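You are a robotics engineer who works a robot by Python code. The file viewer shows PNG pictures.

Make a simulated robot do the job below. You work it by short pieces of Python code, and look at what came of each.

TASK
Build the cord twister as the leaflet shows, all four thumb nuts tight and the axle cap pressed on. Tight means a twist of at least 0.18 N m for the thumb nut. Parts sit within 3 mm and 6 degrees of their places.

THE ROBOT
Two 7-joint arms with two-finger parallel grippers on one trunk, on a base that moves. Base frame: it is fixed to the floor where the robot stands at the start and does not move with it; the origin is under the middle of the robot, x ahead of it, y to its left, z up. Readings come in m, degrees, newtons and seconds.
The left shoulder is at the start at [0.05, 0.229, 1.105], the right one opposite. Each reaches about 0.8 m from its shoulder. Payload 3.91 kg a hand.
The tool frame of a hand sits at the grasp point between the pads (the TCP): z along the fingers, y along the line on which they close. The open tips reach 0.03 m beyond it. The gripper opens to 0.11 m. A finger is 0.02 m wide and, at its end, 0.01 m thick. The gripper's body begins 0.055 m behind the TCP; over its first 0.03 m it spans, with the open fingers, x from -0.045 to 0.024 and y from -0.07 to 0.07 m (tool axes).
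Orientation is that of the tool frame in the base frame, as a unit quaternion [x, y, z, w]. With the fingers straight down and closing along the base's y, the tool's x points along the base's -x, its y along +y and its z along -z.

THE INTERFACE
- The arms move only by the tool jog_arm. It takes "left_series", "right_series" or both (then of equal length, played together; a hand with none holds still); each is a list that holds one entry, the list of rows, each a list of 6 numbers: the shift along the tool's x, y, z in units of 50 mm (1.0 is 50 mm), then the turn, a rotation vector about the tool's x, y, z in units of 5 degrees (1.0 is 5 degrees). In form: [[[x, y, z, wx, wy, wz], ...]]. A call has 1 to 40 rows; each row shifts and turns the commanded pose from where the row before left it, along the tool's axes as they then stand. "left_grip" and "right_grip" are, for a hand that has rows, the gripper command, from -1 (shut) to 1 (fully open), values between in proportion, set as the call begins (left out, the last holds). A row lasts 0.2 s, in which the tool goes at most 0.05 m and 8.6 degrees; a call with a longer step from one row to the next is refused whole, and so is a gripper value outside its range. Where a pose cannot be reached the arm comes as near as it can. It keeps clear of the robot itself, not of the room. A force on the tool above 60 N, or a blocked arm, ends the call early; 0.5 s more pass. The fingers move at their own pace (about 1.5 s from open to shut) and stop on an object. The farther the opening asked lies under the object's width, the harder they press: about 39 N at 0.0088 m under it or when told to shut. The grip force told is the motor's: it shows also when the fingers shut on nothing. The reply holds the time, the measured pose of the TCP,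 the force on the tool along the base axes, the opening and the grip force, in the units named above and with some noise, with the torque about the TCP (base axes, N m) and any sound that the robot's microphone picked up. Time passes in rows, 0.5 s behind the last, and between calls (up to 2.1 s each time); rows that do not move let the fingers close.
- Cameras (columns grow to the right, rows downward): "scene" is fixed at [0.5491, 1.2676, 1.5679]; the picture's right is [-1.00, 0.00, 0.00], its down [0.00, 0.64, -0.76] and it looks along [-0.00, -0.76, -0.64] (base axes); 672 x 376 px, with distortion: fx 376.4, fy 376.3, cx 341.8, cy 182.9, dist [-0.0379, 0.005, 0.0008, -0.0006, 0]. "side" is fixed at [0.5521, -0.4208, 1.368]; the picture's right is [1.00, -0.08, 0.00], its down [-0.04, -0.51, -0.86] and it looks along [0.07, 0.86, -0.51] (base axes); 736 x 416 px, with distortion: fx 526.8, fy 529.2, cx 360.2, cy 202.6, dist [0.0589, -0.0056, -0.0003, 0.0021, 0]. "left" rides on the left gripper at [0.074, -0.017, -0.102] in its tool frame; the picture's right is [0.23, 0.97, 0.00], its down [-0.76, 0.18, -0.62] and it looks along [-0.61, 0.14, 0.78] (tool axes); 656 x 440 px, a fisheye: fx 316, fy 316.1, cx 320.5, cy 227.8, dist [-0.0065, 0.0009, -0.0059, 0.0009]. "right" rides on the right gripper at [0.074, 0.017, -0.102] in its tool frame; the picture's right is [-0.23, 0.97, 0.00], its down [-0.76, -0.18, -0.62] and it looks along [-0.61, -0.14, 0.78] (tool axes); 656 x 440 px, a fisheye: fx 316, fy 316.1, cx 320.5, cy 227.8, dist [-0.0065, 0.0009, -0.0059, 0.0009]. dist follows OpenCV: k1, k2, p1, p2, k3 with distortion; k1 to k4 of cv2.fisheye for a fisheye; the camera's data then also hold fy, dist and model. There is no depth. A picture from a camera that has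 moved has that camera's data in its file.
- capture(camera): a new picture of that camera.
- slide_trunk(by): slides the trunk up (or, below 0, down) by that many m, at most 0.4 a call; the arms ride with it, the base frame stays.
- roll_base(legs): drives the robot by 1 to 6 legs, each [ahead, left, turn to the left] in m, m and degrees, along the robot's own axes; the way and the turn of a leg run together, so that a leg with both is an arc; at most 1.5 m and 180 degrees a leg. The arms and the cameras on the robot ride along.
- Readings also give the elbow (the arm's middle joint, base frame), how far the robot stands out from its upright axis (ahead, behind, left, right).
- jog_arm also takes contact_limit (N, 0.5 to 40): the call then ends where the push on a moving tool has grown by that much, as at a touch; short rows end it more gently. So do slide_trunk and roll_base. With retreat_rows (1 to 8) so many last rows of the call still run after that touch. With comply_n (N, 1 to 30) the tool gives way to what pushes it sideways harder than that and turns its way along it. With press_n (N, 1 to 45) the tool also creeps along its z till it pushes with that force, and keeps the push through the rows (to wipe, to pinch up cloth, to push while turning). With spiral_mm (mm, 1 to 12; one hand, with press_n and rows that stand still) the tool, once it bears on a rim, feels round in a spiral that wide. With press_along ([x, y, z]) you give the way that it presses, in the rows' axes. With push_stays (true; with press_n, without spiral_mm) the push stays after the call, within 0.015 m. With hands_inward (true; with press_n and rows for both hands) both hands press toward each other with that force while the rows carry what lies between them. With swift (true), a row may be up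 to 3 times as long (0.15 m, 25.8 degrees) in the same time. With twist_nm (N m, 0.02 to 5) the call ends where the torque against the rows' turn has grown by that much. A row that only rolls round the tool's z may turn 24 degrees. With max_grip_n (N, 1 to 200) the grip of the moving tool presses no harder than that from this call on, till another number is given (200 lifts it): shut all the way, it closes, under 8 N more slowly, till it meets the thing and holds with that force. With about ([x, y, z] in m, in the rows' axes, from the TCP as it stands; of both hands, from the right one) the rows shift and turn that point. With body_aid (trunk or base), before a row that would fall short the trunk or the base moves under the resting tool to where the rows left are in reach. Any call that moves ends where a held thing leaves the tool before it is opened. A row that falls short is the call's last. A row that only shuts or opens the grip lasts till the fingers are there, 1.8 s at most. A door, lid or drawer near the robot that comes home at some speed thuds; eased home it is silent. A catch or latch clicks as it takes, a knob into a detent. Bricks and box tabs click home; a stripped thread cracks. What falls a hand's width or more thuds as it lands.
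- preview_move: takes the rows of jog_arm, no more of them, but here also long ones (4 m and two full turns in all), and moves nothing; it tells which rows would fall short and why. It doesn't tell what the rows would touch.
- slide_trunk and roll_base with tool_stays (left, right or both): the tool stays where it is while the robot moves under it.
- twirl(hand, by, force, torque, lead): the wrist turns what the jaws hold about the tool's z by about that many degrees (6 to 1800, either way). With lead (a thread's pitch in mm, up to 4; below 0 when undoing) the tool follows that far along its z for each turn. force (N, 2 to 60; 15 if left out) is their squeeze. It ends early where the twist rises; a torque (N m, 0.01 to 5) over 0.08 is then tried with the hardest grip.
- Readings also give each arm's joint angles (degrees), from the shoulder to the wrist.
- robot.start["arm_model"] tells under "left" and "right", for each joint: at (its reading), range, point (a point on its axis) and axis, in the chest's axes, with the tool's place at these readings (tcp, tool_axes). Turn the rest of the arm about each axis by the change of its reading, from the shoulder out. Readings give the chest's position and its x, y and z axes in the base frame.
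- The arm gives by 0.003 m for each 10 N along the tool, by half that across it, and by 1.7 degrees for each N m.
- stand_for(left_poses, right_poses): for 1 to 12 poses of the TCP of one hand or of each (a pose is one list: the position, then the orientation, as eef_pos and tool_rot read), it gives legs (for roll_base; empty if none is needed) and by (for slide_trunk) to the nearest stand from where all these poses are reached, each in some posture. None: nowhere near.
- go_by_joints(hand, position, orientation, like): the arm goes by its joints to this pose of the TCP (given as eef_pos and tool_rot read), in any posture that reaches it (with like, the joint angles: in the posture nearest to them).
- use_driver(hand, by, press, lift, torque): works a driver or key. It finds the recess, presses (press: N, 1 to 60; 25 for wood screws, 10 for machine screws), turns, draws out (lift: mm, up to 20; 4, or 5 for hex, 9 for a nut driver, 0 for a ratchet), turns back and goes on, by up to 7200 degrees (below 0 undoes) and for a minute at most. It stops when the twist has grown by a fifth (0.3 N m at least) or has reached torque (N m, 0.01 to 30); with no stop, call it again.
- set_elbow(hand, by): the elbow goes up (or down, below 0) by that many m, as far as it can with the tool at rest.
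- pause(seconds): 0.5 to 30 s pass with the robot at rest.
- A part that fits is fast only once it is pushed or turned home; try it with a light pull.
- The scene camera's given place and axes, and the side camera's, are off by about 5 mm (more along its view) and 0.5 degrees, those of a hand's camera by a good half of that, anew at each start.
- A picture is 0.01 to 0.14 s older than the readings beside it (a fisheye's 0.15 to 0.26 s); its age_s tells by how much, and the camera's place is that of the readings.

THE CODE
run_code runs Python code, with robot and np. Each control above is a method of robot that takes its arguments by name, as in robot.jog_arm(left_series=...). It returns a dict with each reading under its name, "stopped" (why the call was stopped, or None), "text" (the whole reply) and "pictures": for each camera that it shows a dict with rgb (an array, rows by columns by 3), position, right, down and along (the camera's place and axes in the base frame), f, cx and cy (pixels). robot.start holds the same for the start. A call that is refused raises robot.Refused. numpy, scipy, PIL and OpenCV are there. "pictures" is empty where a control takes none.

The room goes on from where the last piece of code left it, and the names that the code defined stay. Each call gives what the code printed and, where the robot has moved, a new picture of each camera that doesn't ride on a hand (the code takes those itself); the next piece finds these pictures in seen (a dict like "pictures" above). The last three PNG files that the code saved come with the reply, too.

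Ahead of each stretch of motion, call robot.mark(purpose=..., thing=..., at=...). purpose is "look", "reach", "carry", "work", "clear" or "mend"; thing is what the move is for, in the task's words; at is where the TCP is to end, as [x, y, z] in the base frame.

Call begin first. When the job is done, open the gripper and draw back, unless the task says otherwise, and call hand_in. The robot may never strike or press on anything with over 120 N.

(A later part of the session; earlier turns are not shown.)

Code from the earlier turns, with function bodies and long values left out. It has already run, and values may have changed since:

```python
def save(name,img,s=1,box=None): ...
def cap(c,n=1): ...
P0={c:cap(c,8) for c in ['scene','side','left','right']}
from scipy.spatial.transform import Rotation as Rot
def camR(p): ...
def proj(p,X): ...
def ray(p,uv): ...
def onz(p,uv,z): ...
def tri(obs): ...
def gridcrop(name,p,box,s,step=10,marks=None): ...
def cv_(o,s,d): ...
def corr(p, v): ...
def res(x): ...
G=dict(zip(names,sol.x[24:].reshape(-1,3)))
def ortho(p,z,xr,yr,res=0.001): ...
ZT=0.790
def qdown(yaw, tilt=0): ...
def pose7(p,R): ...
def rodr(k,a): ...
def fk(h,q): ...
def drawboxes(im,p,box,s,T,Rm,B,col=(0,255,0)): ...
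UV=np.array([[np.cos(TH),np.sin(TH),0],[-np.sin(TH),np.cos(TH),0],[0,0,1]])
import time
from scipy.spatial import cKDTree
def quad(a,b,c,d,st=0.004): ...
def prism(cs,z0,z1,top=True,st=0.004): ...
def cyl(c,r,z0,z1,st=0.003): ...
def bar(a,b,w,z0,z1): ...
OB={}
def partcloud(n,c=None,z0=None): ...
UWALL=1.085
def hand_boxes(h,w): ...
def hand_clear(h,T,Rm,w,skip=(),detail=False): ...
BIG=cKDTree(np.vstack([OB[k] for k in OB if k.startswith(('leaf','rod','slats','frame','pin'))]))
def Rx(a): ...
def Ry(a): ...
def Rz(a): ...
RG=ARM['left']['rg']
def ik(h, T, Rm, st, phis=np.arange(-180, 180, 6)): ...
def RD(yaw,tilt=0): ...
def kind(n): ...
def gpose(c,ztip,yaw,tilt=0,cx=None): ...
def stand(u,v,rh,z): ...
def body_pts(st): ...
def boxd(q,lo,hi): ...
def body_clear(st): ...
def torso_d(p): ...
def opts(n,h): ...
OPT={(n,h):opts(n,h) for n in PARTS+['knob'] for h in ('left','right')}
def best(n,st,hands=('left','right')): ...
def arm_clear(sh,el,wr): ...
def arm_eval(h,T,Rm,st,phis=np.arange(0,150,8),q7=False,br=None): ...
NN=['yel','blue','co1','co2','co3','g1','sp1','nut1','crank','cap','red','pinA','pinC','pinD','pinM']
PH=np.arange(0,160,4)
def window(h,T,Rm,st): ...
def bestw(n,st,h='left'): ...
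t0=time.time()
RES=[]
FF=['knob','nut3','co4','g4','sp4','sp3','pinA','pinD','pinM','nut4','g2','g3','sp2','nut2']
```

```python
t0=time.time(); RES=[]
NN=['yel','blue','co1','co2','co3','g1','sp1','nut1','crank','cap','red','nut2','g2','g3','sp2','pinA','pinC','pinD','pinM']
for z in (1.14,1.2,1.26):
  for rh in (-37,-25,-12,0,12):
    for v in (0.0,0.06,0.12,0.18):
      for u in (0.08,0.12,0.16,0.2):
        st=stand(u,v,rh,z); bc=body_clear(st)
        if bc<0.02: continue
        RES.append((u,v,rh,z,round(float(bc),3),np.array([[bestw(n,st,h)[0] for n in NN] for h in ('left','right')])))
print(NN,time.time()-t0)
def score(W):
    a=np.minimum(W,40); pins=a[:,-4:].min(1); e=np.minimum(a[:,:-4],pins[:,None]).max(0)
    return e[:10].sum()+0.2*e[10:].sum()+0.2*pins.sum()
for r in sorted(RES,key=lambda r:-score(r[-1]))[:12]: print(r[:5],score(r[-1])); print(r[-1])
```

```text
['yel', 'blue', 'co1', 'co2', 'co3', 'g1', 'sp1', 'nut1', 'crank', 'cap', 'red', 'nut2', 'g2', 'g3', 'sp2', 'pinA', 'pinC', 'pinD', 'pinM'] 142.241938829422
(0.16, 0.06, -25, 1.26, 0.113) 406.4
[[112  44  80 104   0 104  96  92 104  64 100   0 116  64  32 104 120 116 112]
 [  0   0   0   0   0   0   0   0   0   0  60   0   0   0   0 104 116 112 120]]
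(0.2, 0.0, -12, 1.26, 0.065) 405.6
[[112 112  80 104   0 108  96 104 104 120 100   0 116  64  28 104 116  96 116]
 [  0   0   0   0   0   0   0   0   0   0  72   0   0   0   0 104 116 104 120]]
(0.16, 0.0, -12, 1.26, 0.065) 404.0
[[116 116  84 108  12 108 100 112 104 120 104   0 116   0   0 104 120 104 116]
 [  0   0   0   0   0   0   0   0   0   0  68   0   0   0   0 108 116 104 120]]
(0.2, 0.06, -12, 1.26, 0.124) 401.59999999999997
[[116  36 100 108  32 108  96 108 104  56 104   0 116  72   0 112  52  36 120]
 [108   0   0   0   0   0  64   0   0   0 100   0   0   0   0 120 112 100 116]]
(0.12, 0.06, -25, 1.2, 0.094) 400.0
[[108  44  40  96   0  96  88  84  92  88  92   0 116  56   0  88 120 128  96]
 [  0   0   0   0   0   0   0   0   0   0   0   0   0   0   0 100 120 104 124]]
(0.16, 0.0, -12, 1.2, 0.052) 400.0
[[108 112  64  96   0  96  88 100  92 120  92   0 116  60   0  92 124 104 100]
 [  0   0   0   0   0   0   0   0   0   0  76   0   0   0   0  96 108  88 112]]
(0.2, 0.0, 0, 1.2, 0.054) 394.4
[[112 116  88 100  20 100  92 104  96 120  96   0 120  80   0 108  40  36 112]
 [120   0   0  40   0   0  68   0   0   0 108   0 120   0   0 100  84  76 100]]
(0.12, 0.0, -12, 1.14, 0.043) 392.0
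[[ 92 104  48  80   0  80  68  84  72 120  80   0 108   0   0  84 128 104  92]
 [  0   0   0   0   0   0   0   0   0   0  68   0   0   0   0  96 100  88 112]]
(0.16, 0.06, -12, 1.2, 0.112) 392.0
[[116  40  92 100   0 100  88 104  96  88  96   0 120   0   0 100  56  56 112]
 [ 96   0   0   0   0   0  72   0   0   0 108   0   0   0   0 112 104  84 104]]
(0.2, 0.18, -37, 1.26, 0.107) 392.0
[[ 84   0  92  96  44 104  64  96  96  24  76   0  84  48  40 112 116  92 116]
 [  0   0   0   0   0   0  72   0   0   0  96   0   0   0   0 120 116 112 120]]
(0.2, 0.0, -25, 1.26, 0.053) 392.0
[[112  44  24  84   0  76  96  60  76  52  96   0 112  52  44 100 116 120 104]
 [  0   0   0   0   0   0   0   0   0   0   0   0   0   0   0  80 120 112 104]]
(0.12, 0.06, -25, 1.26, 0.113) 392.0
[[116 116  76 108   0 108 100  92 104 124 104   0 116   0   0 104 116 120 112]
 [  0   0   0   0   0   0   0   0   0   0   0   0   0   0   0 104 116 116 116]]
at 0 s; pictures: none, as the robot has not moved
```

```python
def window(h,T,Rm,st):
    r=ik(h,T,Rm,st,PH)
    if r is None or r['d']>0.598: return 0,None
    q=r['q'][0 if (r['q'][0,0,5]<0)==(h=='left') else 1]
    mg=np.minimum(q-RG[:,0],RG[:,1]-q)[:,:6].min(1); ok=(mg>4)&(q[:,2]<60)&(q[:,1]<80)
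    if not ok.any(): return 0,None
    tt=np.linspace(0,1,6)[:,None,None]; fo=r['elb']+(r['wrb']-r['elb'])*tt
    sc=np.minimum((torso_d(fo)-.06).min(0),torso_d(Rz(np.radians(st[2])).T@(T-Rm[:,2]*.1-[st[0],st[1],st[3]]))-.08)
    ok&=(arm_clear(r['sh'],r['el'],r['wr'])>0.011)&(sc>0.01)
    return int(ok.sum()*4),((int(PH[ok].min()),int(PH[ok].max())) if ok.any() else None)
for cand in [(0.16,0.02,-15,1.26),(0.16,0.04,-20,1.26),(0.14,0.04,-20,1.26),(0.17,0.03,-20,1.26)]:
    st=stand(*cand); print(cand,np.round(st,3),round(body_clear(st),3),{n:bestw(n,st)[1] for n in NN})
st=stand(0.16,0.02,-15,1.26)
for n in ['yel','blue','co1','co2','co3','g1','sp1','nut1','crank','cap','red','pinM','pinC','pinA']:
    T,Rm=gpose(G[n] if n in G else G[n[3:]+'t'],0.80,21.4); r=ik('left',T,Rm,st,[70,90,110]); print(n,r['q'][0].round(0).tolist(),round(r['d'],3))
```

```text
(0.16, 0.02, -15, 1.26) [0.142 0.077 6.4   1.26 ] 0.083 {'yel': (44, 156), 'blue': (48, 156), 'co1': (56, 156), 'co2': (52, 156), 'co3': (56, 156), 'g1': (52, 156), 'sp1': (60, 156), 'nut1': (52, 156), 'crank': (56, 156), 'cap': (40, 156), 'red': (56, 156), 'nut2': None, 'g2': (44, 156), 'g3': None, 'sp2': None, 'pinA': (52, 152), 'pinC': (40, 156), 'pinD': (56, 156), 'pinM': (44, 156)}
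(0.16, 0.04, -20, 1.26) [0.134 0.096 1.4   1.26 ] 0.097 {'yel': (44, 156), 'blue': (48, 156), 'co1': (56, 156), 'co2': (52, 156), 'co3': (64, 156), 'g1': (52, 156), 'sp1': (60, 156), 'nut1': (52, 156), 'crank': (56, 156), 'cap': (40, 156), 'red': (56, 156), 'nut2': None, 'g2': (44, 156), 'g3': (40, 156), 'sp2': None, 'pinA': (52, 152), 'pinC': (40, 156), 'pinD': (48, 156), 'pinM': (44, 156)}
(0.14, 0.04, -20, 1.26) [0.116 0.088 1.4   1.26 ] 0.097 {'yel': (44, 156), 'blue': (48, 156), 'co1': (56, 156), 'co2': (52, 156), 'co3': (56, 156), 'g1': (52, 156), 'sp1': (60, 156), 'nut1': (52, 156), 'crank': (56, 156), 'cap': (36, 156), 'red': (56, 156), 'nut2': None, 'g2': (44, 156), 'g3': None, 'sp2': None, 'pinA': (52, 152), 'pinC': (44, 156), 'pinD': (48, 156), 'pinM': (44, 156)}
(0.17, 0.03, -20, 1.26) [0.147 0.09  1.4   1.26 ] 0.087 {'yel': (48, 156), 'blue': (48, 156), 'co1': (52, 156), 'co2': (56, 156), 'co3': (72, 156), 'g1': (52, 156), 'sp1': (60, 156), 'nut1': (52, 156), 'crank': (56, 156), 'cap': (40, 156), 'red': (60, 156), 'nut2': None, 'g2': (44, 156), 'g3': (40, 104), 'sp2': (40, 60), 'pinA': (52, 152), 'pinC': (40, 156), 'pinD': (48, 156), 'pinM': (48, 156)}
yel [[77.0, 25.0, -117.0, 76.0, 86.0, -56.0, 69.0], [65.0, 29.0, -95.0, 76.0, 71.0, -68.0, 67.0], [51.0, 27.0, -73.0, 76.0, 57.0, -79.0, 61.0]] 0.506
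blue [[73.0, 46.0, -110.0, 75.0, 86.0, -56.0, 47.0], [56.0, 47.0, -81.0, 75.0, 72.0, -68.0, 44.0], [40.0, 43.0, -54.0, 75.0, 58.0, -79.0, 39.0]] 0.509
co1 [[49.0, 74.0, -103.0, 127.0, 44.0, -58.0, 82.0], [-5.0, 68.0, -42.0, 127.0, 42.0, -71.0, 68.0], [-22.0, 53.0, -17.0, 127.0, 37.0, -82.0, 53.0]] 0.31
co2 [[75.0, 53.0, -119.0, 108.0, 65.0, -55.0, 80.0], [48.0, 56.0, -85.0, 108.0, 58.0, -69.0, 71.0], [23.0, 50.0, -53.0, 108.0, 49.0, -83.0, 61.0]] 0.393
co3 [[-71.0, 61.0, 33.0, 106.0, 66.0, -55.0, 14.0], [-56.0, 48.0, 33.0, 106.0, 58.0, -69.0, 6.0], [-44.0, 35.0, 38.0, 106.0, 49.0, -83.0, -4.0]] 0.398
g1 [[74.0, 53.0, -116.0, 99.0, 72.0, -55.0, 69.0], [49.0, 55.0, -81.0, 99.0, 62.0, -69.0, 62.0], [27.0, 49.0, -50.0, 99.0, 52.0, -82.0, 53.0]] 0.426
sp1 [[73.0, 53.0, -130.0, 128.0, 43.0, -59.0, 107.0], [43.0, 60.0, -95.0, 128.0, 41.0, -71.0, 93.0], [10.0, 56.0, -58.0, 128.0, 36.0, -82.0, 78.0]] 0.306
nut1 [[71.0, 60.0, -111.0, 98.0, 73.0, -55.0, 60.0], [40.0, 61.0, -71.0, 98.0, 63.0, -69.0, 53.0], [18.0, 52.0, -39.0, 98.0, 52.0, -82.0, 45.0]] 0.43
crank [[72.0, 59.0, -120.0, 117.0, 57.0, -56.0, 86.0], [39.0, 62.0, -80.0, 117.0, 52.0, -70.0, 75.0], [11.0, 54.0, -45.0, 117.0, 44.0, -83.0, 63.0]] 0.355
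cap [[72.0, 28.0, -108.0, 41.0, 100.0, -60.0, 28.0], [64.0, 29.0, -86.0, 41.0, 81.0, -67.0, 28.0], [56.0, 27.0, -63.0, 41.0, 63.0, -74.0, 26.0]] 0.585
red [[78.0, 37.0, -129.0, 117.0, 56.0, -56.0, 109.0], [59.0, 45.0, -105.0, 117.0, 51.0, -70.0, 98.0], [35.0, 45.0, -77.0, 117.0, 44.0, -83.0, 86.0]] 0.351
pinM [[80.0, 14.0, -125.0, 97.0, 73.0, -55.0, 107.0], [67.0, 20.0, -107.0, 97.0, 63.0, -69.0, 100.0], [51.0, 22.0, -88.0, 97.0, 52.0, -82.0, 92.0]] 0.434
pinC [[75.0, -12.0, -121.0, 50.0, 97.0, -59.0, 79.0], [67.0, -9.0, -104.0, 50.0, 79.0, -68.0, 78.0], [59.0, -8.0, -87.0, 50.0, 62.0, -76.0, 75.0]] 0.571
pinA [[80.0, 19.0, -131.0, 114.0, 60.0, -56.0, 122.0], [65.0, 28.0, -113.0, 114.0, 54.0, -70.0, 112.0], [47.0, 32.0, -92.0, 114.0, 46.0, -83.0, 101.0]] 0.367
at 0 s; pictures: none, as the robot has not moved
```

```python
LOG=[]; CUR={}; LAST={}
def rd(r,h): return np.array(r[h+'_eef_pos']),Rot.from_quat(r[h+'_tool_rot']).as_matrix()
def getst(r):
    c=np.array(r['chest position']); ax=np.array(r['chest axes']); return (c[0],c[1],np.degrees(np.arctan2(ax[0][1],ax[0][0])),c[2])
def yt(Rm):
    yaw=np.degrees(np.arctan2(-Rm[0,1],Rm[1,1])); f=np.array([np.cos(np.radians(yaw)),np.sin(np.radians(yaw)),0])
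    return yaw,np.degrees(np.arctan2(Rm[:,2]@f,-Rm[2,2])),np.degrees(np.arcsin(Rm[2,1]))
def phi_of(h,r):
    T,Rm=rd(r,h); k=ik(h,T,Rm,getst(r),np.arange(-180,180,1))
    return None if k is None else k['phi'][np.argmin(np.linalg.norm(k['el']-r[h+'_elbow'],axis=1))]
def show(r,hs=('left',)):
    for h in hs:
        T,Rm=rd(r,h); e=(T-CUR[h][0])*1000 if h in CUR else 0
        print('t%.1f'%r['clock'],h[0],T,'ytr',np.round(yt(Rm),1),'err',np.round(e,1),'F',r[h+'_contact_force'],'M',r[h+'_moment'],'w',r[h+'_gripper_width'],r[h+'_gripper_force'],'q',r[h+'_joint angles'],'phi',phi_of(h,r),'stop:',r['stopped'])
    known=('clock','left_','right_','trunk travel','robot x','stands out','chest','at ')
    for l in r['text'].split('\n'):
        if l.strip() and not l.startswith(known): print('   >>',l)
def sync(r,hs=('left','right')):
    for h in hs: CUR[h]=rd(r,h)
def note(r):
    LAST.clear(); LAST.update({k:v for k,v in r.items() if k!='pictures'}); LOG.append(dict(LAST)); return r
note(robot.start); sync(robot.start)
robot.mark(purpose='reach',thing='yellow gear',at=[0.611,0.285,0.821])
r=note(robot.slide_trunk(by=0.155)); show(r,('left','right')); sync(r); print(r['text'])
```

```text
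t2.5 l [0.3325 0.4616 1.1897] ytr [-0.  0.  0.] err [  0.1  -0.1 153.1] F [0.1, 0.8, 0.4] M [-0.02, -0.05, 0.0] w 0.1099 0.0 q [18.3, 108.0, -8.4, 109.2, 109.6, -94.1, 15.7] phi 82.0 stop: None
t2.5 r [0.4159 0.0019 1.238 ] ytr [-0.1  0.   0. ] err [ -0.7  -1.8 154.8] F [-0.6, 0.4, -0.2] M [-0.01, -0.02, -0.03] w 0.1102 0.1 q [100.8, 11.3, -72.0, 88.3, -79.4, 110.0, -99.4] phi 97.0 stop: None
clock: 2.5
left_eef_pos: [0.3325, 0.4616, 1.1897]
left_tool_rot: [0.0, 1.0, 0.0, 0.0]
left_contact_force: [0.1, 0.8, 0.4]
left_moment: [-0.02, -0.05, 0.0]
left_gripper_width: 0.1099
left_gripper_force: 0.0
left_joint angles: [18.3, 108.0, -8.4, 109.2, 109.6, -94.1, 15.7]
left_elbow: [0.0394, 0.5261, 1.3526]
right_eef_pos: [0.4159, 0.0019, 1.238]
right_tool_rot: [0.001, 1.0, 0.0, 0.0]
right_contact_force: [-0.6, 0.4, -0.2]
right_moment: [-0.01, -0.02, -0.03]
right_gripper_width: 0.1102
right_gripper_force: 0.1
right_joint angles: [100.8, 11.3, -72.0, 88.3, -79.4, 110.0, -99.4]
right_elbow: [0.3495, -0.2689, 1.3222]
trunk travel left (down, up): [-0.48, 0.023]
robot x, y, heading: [-0.0016, -0.0037, 0.1]
stands out: [0.462, 0.295, 0.59, 0.334]
chest position: [0.0004, -0.001, 1.2577]
chest axes: [[1.0, 0.0, -0.0001], [0.0, 1.0, -0.0001], [0.0001, 0.0001, 1.0]]
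at 2 s; pictures: scene, side
```

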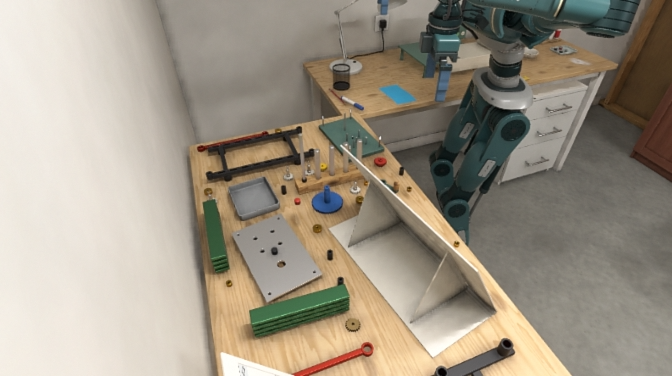

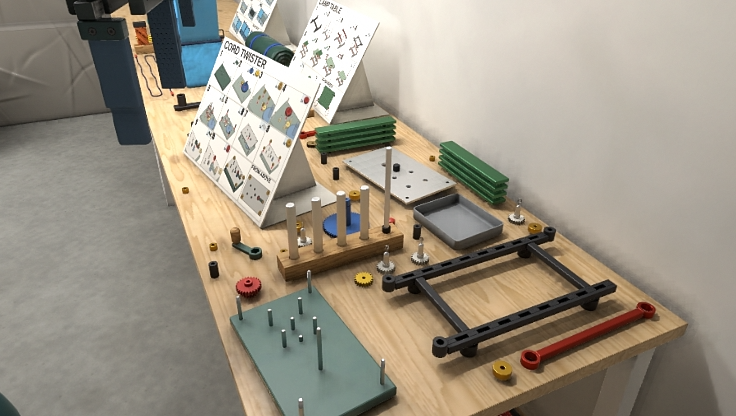

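```python
SH=[]  # all hand-camera shots
def shot(h,n=4,tag=''):
    p=cap(h,n); p['hand']=h; p['read']=dict(LAST); p['cur']=(CUR[h][0].copy(),CUR[h][1].copy()); p['tag']=tag; SH.append(p); return p
for h in ('left','right'):
    p=dict(P0[h]); p['hand']=h; p['read']=LOG[0]; p['cur']=rd(LOG[0],h); p['tag']='start'; SH.append(p)
a=shot('left',6,'up'); b=shot('right',6,'up')
for p in SH:
    T,Rm=rd(p['read'],p['hand']); print(p['hand'],Rm.T@(p['position']-T),Rm.T@p['along'],Rm.T@p['right'])
save('a.png',a['rgb'][::-1,::-1].copy(),4,(20,120,370,400))
robot.mark(purpose='reach',thing='yellow gear',at=[0.611,0.285,0.821])
r=note(robot.roll_base(legs=[[0.138,0.092,0.0]])); show(r,('left','right')); sync(r); print(r['robot x, y, heading'],getst(r))
a=shot('left',6,'N'); b=shot('right',6,'N')
save('b.png',a['rgb'][::-1,::-1].copy(),2);save('c.png',b['rgb'],2)
```

```text
left [ 0.0756 -0.0178 -0.1023] [-0.6088  0.1424  0.7804] [0.2284 0.9736 0.0005]
right [ 0.0752  0.0167 -0.1036] [-0.6079 -0.1402  0.7816] [-0.2287  0.9735 -0.0032]
left [ 0.0736 -0.0171 -0.1031] [-0.6067  0.1418  0.7821] [ 0.2269  0.9739 -0.0007]
right [ 0.0738  0.018  -0.1027] [-0.6077 -0.1406  0.7816] [-0.2271  0.9739 -0.0013]
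t4.3 l [0.4684 0.5547 1.1913] ytr [-0.  0.  0.] err [135.9  93.1   1.6] F [-0.3, 0.4, -1.1] M [-0.02, 0.05, 0.0] w 0.1099 0.0 q [18.2, 108.0, -8.2, 109.2, 109.6, -94.2, 15.8] phi 82.0 stop: None
t4.3 r [0.5533 0.0948 1.2398] ytr [-0.  0.  0.] err [137.4  92.9   1.8] F [-0.2, -0.3, -0.1] M [0.02, 0.01, -0.01] w 0.1102 0.1 q [100.9, 11.3, -72.0, 88.3, -79.3, 110.1, -99.4] phi 97.0 stop: None
[0.1359, 0.0927, 0.2] (np.float64(0.1362), np.float64(0.0919), np.float64(0.0), np.float64(1.2571))
at 4 s; pictures: scene, side, a.png, b.png, c.png
```

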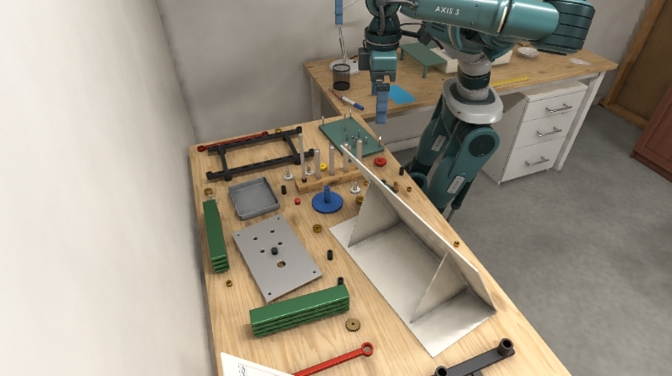

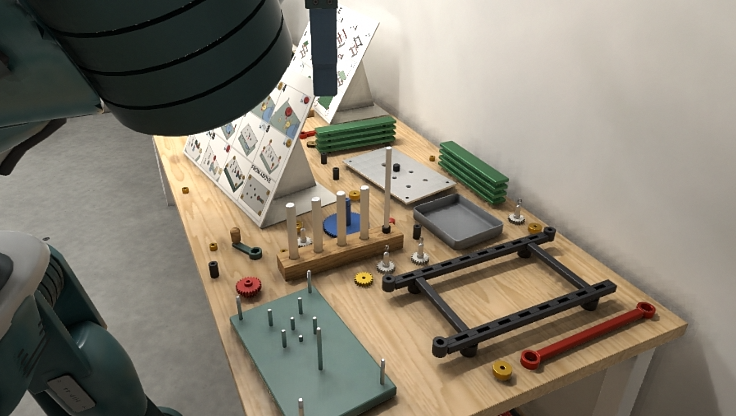

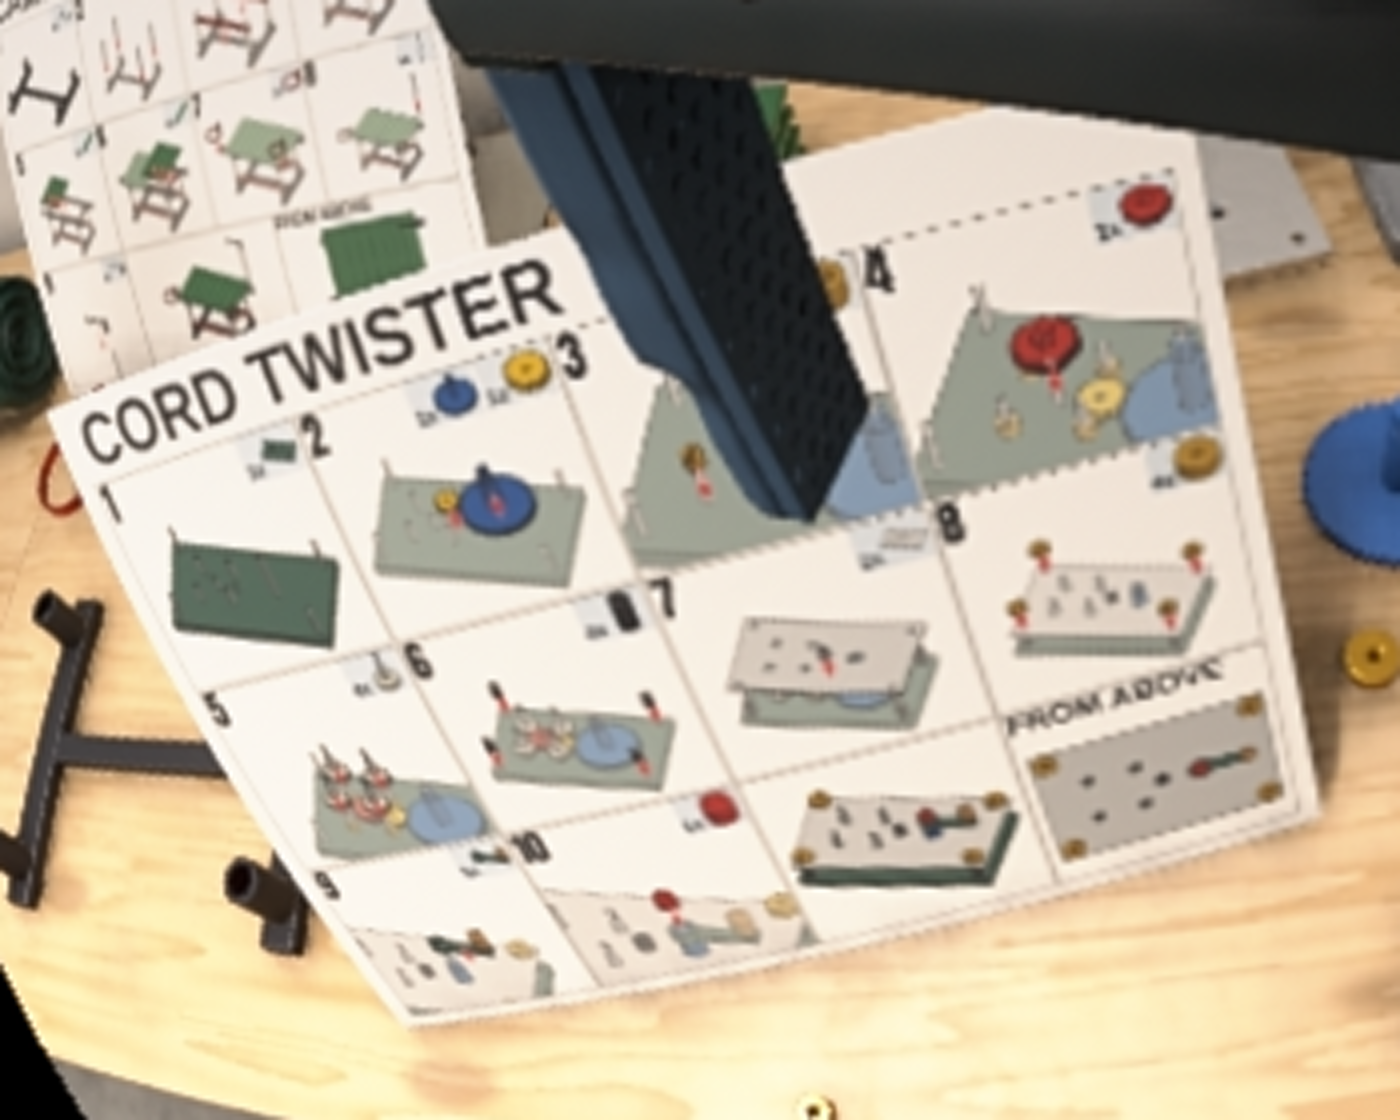

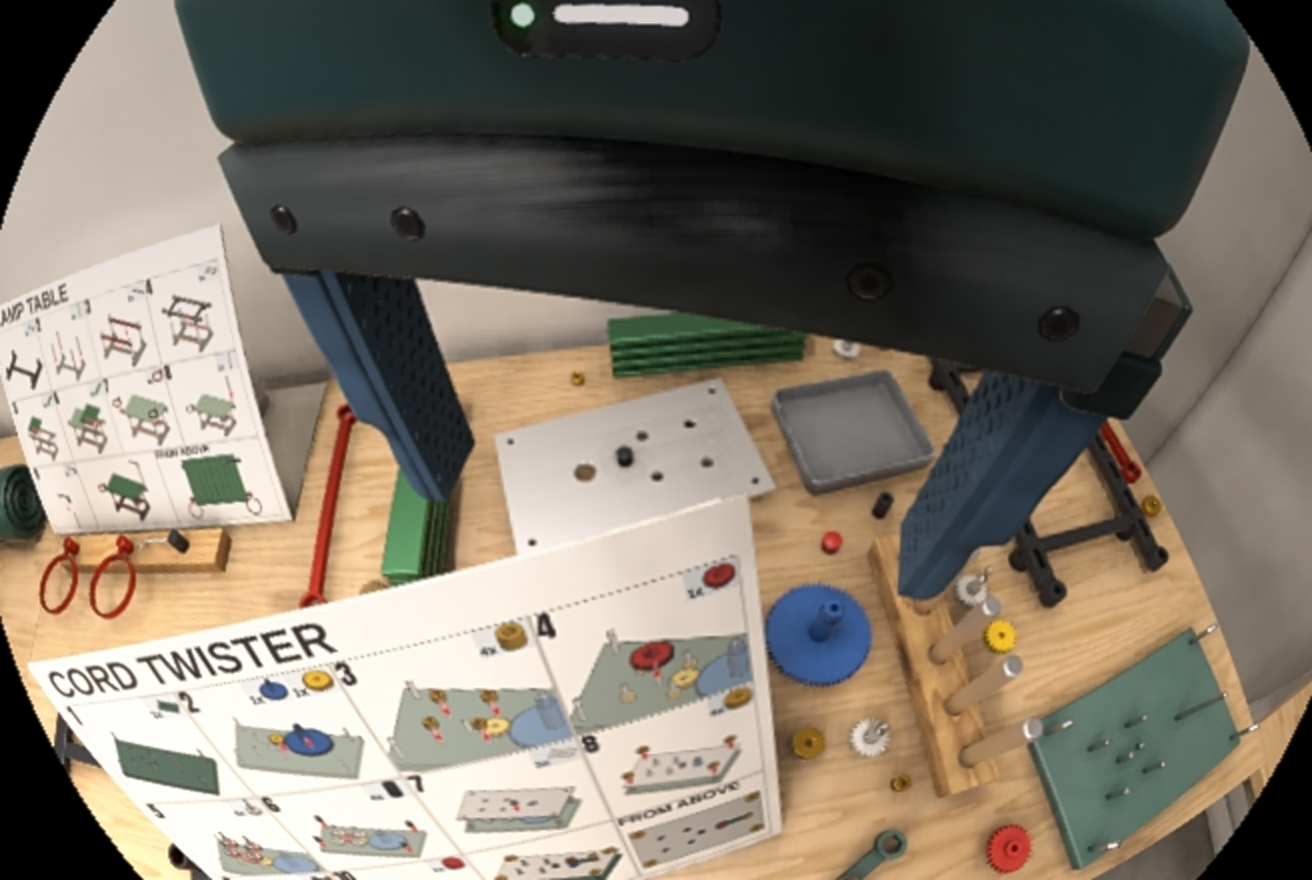

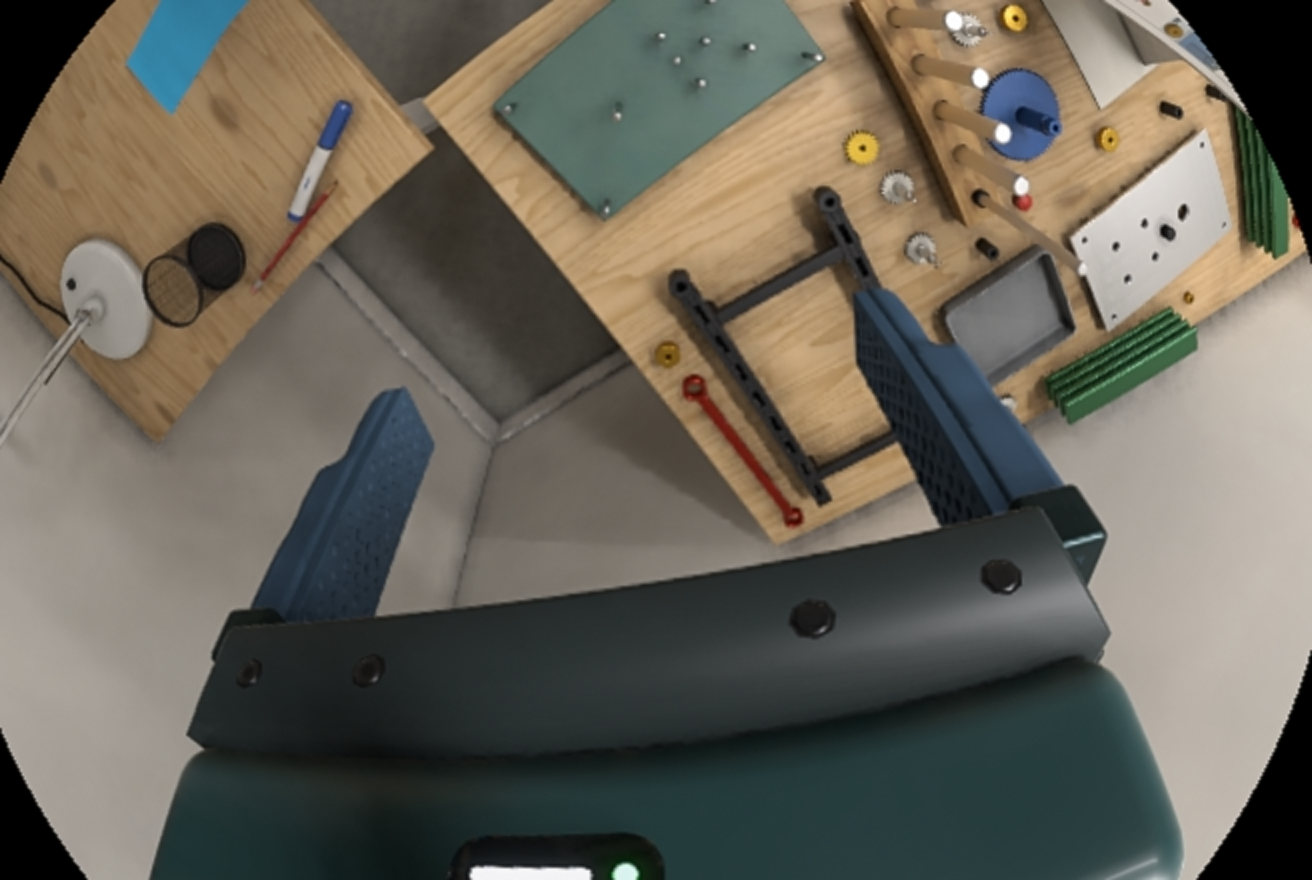

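```python
def smooth_path(W,blend,n=40):
    W=[np.array(w,float) for w in W]; out=[W[0]]; prev=W[0]
    for i in range(1,len(W)-1):
        a,b,c=W[i-1],W[i],W[i+1]; bl=blend[i-1] if np.ndim(blend) else blend
        fa=min(0.5 if i>1 else 0.9,bl/max(np.linalg.norm((b-a)[:3]),1e-6)); fc=min(0.5 if i<len(W)-2 else 0.9,bl/max(np.linalg.norm((c-b)[:3]),1e-6))
        p0=b+(a-b)*fa; p2=b+(c-b)*fc
        out+=list(np.linspace(prev,p0,n)[1:]); t=np.linspace(0,1,n)[1:,None]; out+=list((1-t)**2*p0+2*t*(1-t)*b+t*t*p2); prev=p2
    out+=list(np.linspace(prev,W[-1],n)[1:]); return np.array(out)
def plan(h,wps,v=0.04,wmax=8.0,blend=0.04,acc=0.012,vend=None,start=None,nrows=None):
    # wps: (x,y,z,yaw,tilt); yaw unwrapped relative to the present yaw
    T0,R0_=CUR[h] if start is None else start; y0,t0,_=yt(R0_)
    wps=[np.r_[w,[0]*(5-len(w))] for w in wps]
    y0+=360*np.round((YAW.get(h,y0)-y0)/360) if start is None else 0
    Pth=smooth_path([np.r_[T0,y0,t0]]+wps,blend); d=np.diff(Pth,axis=0)
    ds=np.maximum(np.linalg.norm(d[:,:3],axis=1),np.linalg.norm(d[:,3:],axis=1)/wmax*v)+1e-9; s=np.r_[0,np.cumsum(ds)]; Ltot=s[-1]
    g=np.linspace(0,Ltot,600); m=(g[1:]+g[:-1])/2; ae=acc if vend is None else vend
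    vel=np.minimum(v,np.minimum(np.sqrt(2*acc*m),np.sqrt(2*ae*(Ltot-m)))); tt=np.r_[0,np.cumsum(np.diff(g)/vel)]
    n=max(int(np.ceil(tt[-1])),1,nrows or 0); ss=np.interp(np.linspace(0,tt[-1],n+1)[1:],tt,g)
    Q=np.array([np.interp(ss,s,Pth[:,k]) for k in range(5)]).T
    rv=Rot.from_matrix(RD(y0,t0).T@R0_).as_rotvec()
    return [(q[:3],RD(q[3],q[4])@Rot.from_rotvec(rv*(1-si/Ltot)).as_matrix(),q[3]) for q,si in zip(Q,ss)]
def rows_of(h,poses,start=None):
    T,Rm=CUR[h] if start is None else start; rows=[]
    for p in poses:
        rows.append([float(x) for x in np.r_[Rm.T@(p[0]-T)/0.05,Rot.from_matrix(Rm.T@p[1]).as_rotvec(degrees=True)/5]]); T,Rm=p[0],p[1]
    return rows
YAW={'left':0.,'right':0.}; WID={'left':.11,'right':.11}
def gcmd(w): return float(np.clip(w/0.055-1,-1,1))
def check(h,poses,w=None,skip=(),phis=(60,80,100,120),held=None,st=None):
    st=getst(LAST) if st is None else st; w=WID[h] if w is None else w; hc=[]; ac=[]
    for i,p in enumerate(poses):
        hc.append(hand_clear(h,p[0],p[1],w,skip,True)[0]+(i,)); r=ik(h,p[0],p[1],st,phis)
        ac.append(np.full(len(phis),-9.) if r is None else arm_clear(r['sh'],r['el'],r['wr']))
    print('rows',len(poses),'hand',sorted(hc)[:3],'arm',dict(zip(phis,np.min(ac,0).round(3).tolist())))
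    if held is not None:
        Pn=held; tr_=cKDTree(np.vstack([v for k,v in OB.items() if k not in skip])); dd=[tr_.query(Pn@p[1].T+p[0])[0].min() for p in poses]; print('  held',np.round(np.array(dd)*1000).astype(int))
def preview(h,poses):
    r=robot.preview_move(**{h+'_series':[rows_of(h,poses)[:40]]}); print('preview:',r['text'] if isinstance(r,dict) else r)
def run(h,poses,w=None,hold=0,quiet=False,resync=False,**kw):
    poses=list(poses)+[poses[-1] if len(poses) else (*CUR[h],YAW[h])]*hold; r=None
    nch=int(np.ceil(len(poses)/40)); k=int(np.ceil(len(poses)/nch))
    for i in range(0,len(poses),k):
        ch=poses[i:i+k]; a={h+'_series':[rows_of(h,ch)]}
        if w is not None and i==0: a[h+'_grip']=gcmd(w)
        r=note(robot.jog_arm(**a,**kw)); CUR[h]=(ch[-1][0].copy(),ch[-1][1].copy()); YAW[h]=ch[-1][2]
        if not quiet or r['stopped']: show(r,(h,))
        T,Rm=rd(r,h); WID[h]=r[h+'_gripper_width']
        if r['stopped'] or resync or np.linalg.norm(T-CUR[h][0])>0.004:
            CUR[h]=(T,Rm); y=yt(Rm)[0]; YAW[h]=y+360*np.round((YAW[h]-y)/360)
            if r['stopped']: break
    return r
pp=plan('right',[(0.47,-0.15,1.19,0),(0.336,-0.25,1.12,0)],blend=0.15); check('right',pp); preview('right',pp)
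st=getst(LAST); q0=np.array(LAST['left_joint angles'])
for tgt in [(0.58,0.27,1.13),(0.60,0.275,1.0)]:
    k=ik('left',np.array(tgt),RD(-9),st,[85]); q1=k['q'][0,0]; print(q1.round(0))
    for t in np.linspace(0,1,9):
        p,Rm,pts,_=fk('left',q0+(q1-q0)*t); o=np.array([st[0],st[1],st[3]]); print(' ',(p+o).round(3),np.round(yt(Rm)),round(hand_clear('left',p+o,Rm,.11),3),arm_clear(pts[1]+o,pts[3]+o,pts[5]+o).round(3))
```

```text
rows 15 hand [(0.4874, 'wall', 0), (0.4981, 'wall', 1), (0.5154, 'wall', 2)] arm {60: -9.0, 80: -9.0, 100: -9.0, 120: -9.0}
preview: right hand would fall short: row 12, 13, 14, 15 (row 12: joint 4 at its end (1 is at the shoulder); short by 0.019 m and 0.0 degrees; the last pose is in reach with the trunk moved by -0.1 m; with body_aid the robot looks for a place from which the rows are in reach)
[103.  44. -95. 105. 100. -91.  52.]
  [0.469 0.554 1.191] [0. 0. 0.] 0.395 [0.278]
  [0.475 0.544 1.158] [ 4.  0. -7.] 0.386 [0.242]
  [0.491 0.517 1.13 ] [  6.  -1. -14.] 0.041 [0.209]
  [0.512 0.477 1.111] [  6.  -2. -18.] 0.032 [0.186]
  [0.533 0.429 1.103] [  4.  -3. -20.] 0.351 [0.175]
  [0.551 0.379 1.103] [  0.  -4. -19.] 0.348 [0.165]
  [0.564 0.333 1.109] [ -4.  -3. -16.] 0.355 [0.161]
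  [0.573 0.295 1.118] [-7. -2. -9.] 0.372 [0.176]
  [0.58 0.27 1.13] [-9.  0.  0.] 0.394 [0.21]
[ 87.  43. -98. 100.  86. -80.  49.]
  [0.469 0.554 1.191] [0. 0. 0.] 0.395 [0.278]
  [0.478 0.55  1.145] [ 5. -0. -6.] 0.381 [0.229]
  [0.494 0.529 1.102] [  8.  -1. -11.] 0.019 [0.182]
  [0.516 0.493 1.066] [  8.  -3. -15.] 0.003 [0.142]
  [0.538 0.446 1.038] [  7.  -5. -17.] 0.009 [0.115]
  [0.558 0.395 1.02 ] [  4.  -5. -16.] 0.338 [0.113]
  [0.574 0.346 1.008] [ -0.  -4. -13.] 0.058 [0.118]
  [0.587 0.305 1.002] [-5. -3. -8.] 0.039 [0.132]
  [0.6   0.275 1.   ] [-9.  0.  0.] 0.374 [0.148]
at 4 s; pictures: scene, side
```

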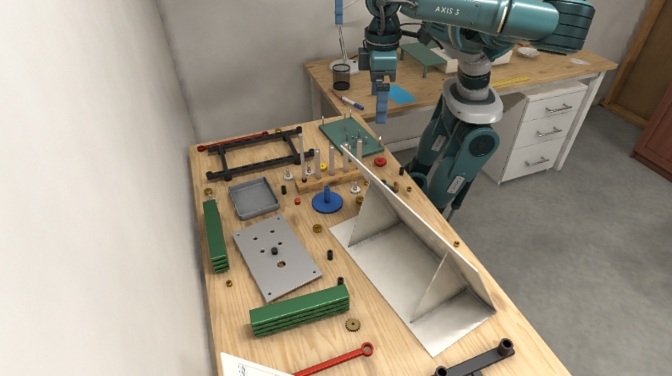

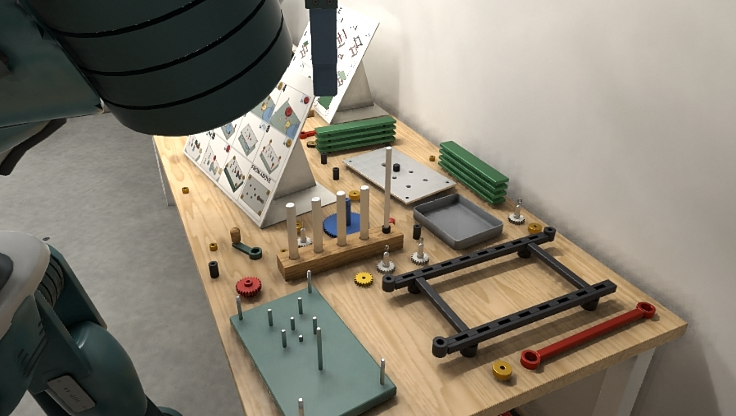

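```python
pp=plan('right',[(0.50,-0.14,1.12,0),(0.41,-0.24,0.96,0)],blend=0.15); preview('right',pp)
print([round(ik('right',p[0],p[1],getst(LAST),[90])['d'],3) for p in pp])
robot.mark(purpose='clear',thing='right hand, out of the way of the base plate',at=[0.41,-0.24,0.96])
r=run('right',pp)
tgt=np.array([0.592,0.272,1.16]); q1=ik('left',tgt,RD(-9),getst(LAST),[85])['q'][0,0]; print(q1)
robot.mark(purpose='reach',thing='yellow gear',at=[0.611,0.285,0.821])
r=note(robot.go_by_joints(hand='left',position=tgt.tolist(),orientation=qdown(-9).as_quat().tolist(),like=q1.tolist()))
CUR['left']=(tgt,RD(-9)); YAW['left']=-9.; show(r)
a=shot('left',4,'high')
save('a.png',a['rgb'],2)
```

```text
preview: every row is in reach
[np.float64(0.462), np.float64(0.448), np.float64(0.426), np.float64(0.4), np.float64(0.376), np.float64(0.353), np.float64(0.332), np.float64(0.313), np.float64(0.296), np.float64(0.283), np.float64(0.273), np.float64(0.267), np.float64(0.266), np.float64(0.268), np.float64(0.269)]
t7.7 r [ 0.41  -0.24   0.959] ytr [-0.  0.  0.] err [ 0.  0. -1.] F [0.3, -0.2, -0.5] M [0.02, 0.0, 0.02] w 0.1102 0.0 q [74.2, 88.1, -100.3, 135.3, -109.6, 72.3, -129.6] phi 79.0 stop: None
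   >> right joints allow a turn about the tool's z of: [300.0, -40.0]
[106.4011  42.5583 -94.6694 100.9825 103.0688 -94.0464  49.3939]
t11.1 l [0.5922 0.2721 1.16  ] ytr [-9.1  0.  -0.1] err [0.2 0.1 0. ] F [1.5, 0.2, -0.3] M [-0.01, -0.02, 0.01] w 0.1099 0.0 q [104.1, 42.8, -91.6, 100.8, 101.8, -95.9, 49.3] phi 86.0 stop: None
at 11 s; pictures: scene, side, a.png
```

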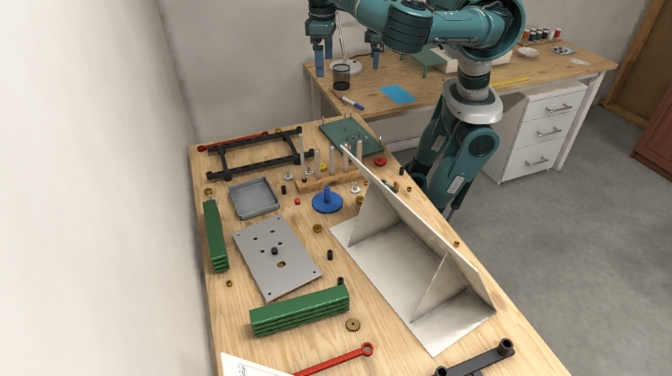

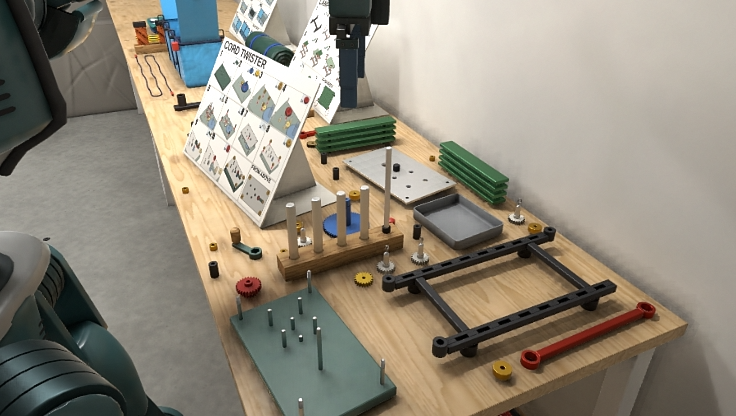

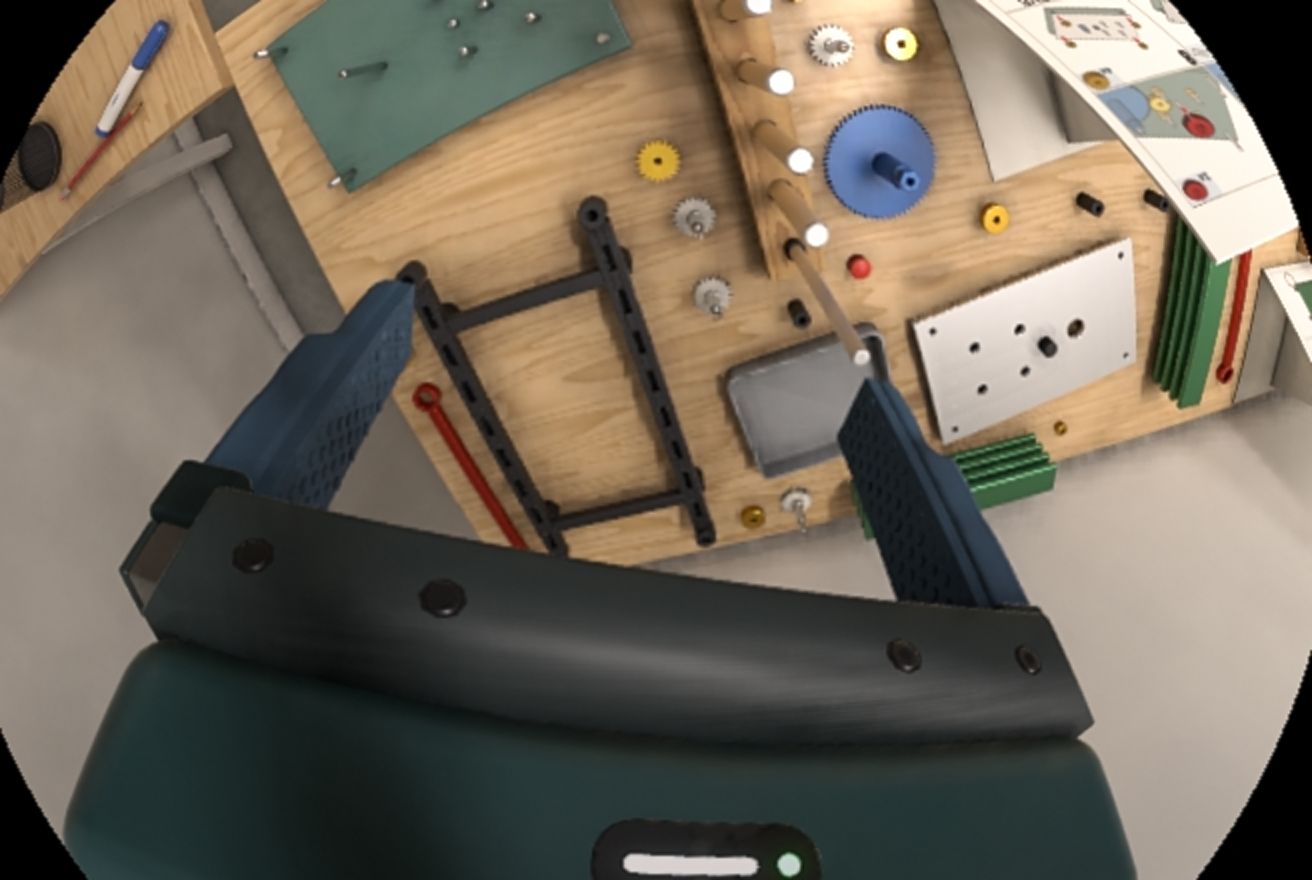

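```python
c=G['yel']
pp=plan('left',[(c[0]-0.002,c[1]-0.004,0.95,-9),(c[0],c[1],0.852,-9)],blend=0.05); check('left',pp,w=0.044,skip=('yel',)); check('left',pp[:8],w=0.11,skip=('yel',))
r=run('left',pp,w=0.044,hold=1)
a=shot('left',6,'pre yel')
save('a.png',a['rgb'],2)
gridcrop('b.png',a,(230,90,430,280),6)
```

```text
rows 11 hand [(0.014, 'rod3', 10), (0.0158, 'rod3', 9), (0.0176, 'rod3', 8)] arm {60: 0.069, 80: 0.069, 100: 0.069, 120: 0.069}
rows 8 hand [(0.0105, 'rod4', 7), (0.0193, 'rod4', 6), (0.0388, 'rod3', 5)] arm {60: 0.104, 80: 0.104, 100: 0.091, 120: 0.088}
t13.7 l [0.6114 0.2874 0.8508] ytr [-9.1 -0.1 -0. ] err [ 0.5  2.  -1.2] F [0.2, -0.2, 0.0] M [0.05, 0.01, 0.0] w 0.0441 0.0 q [73.2, 36.0, -105.5, 84.2, 77.9, -63.9, 43.7] phi 80.0 stop: None
   >> left joints allow a turn about the tool's z of: [210.0, -130.0]
at 14 s; pictures: scene, side, a.png, b.png
```

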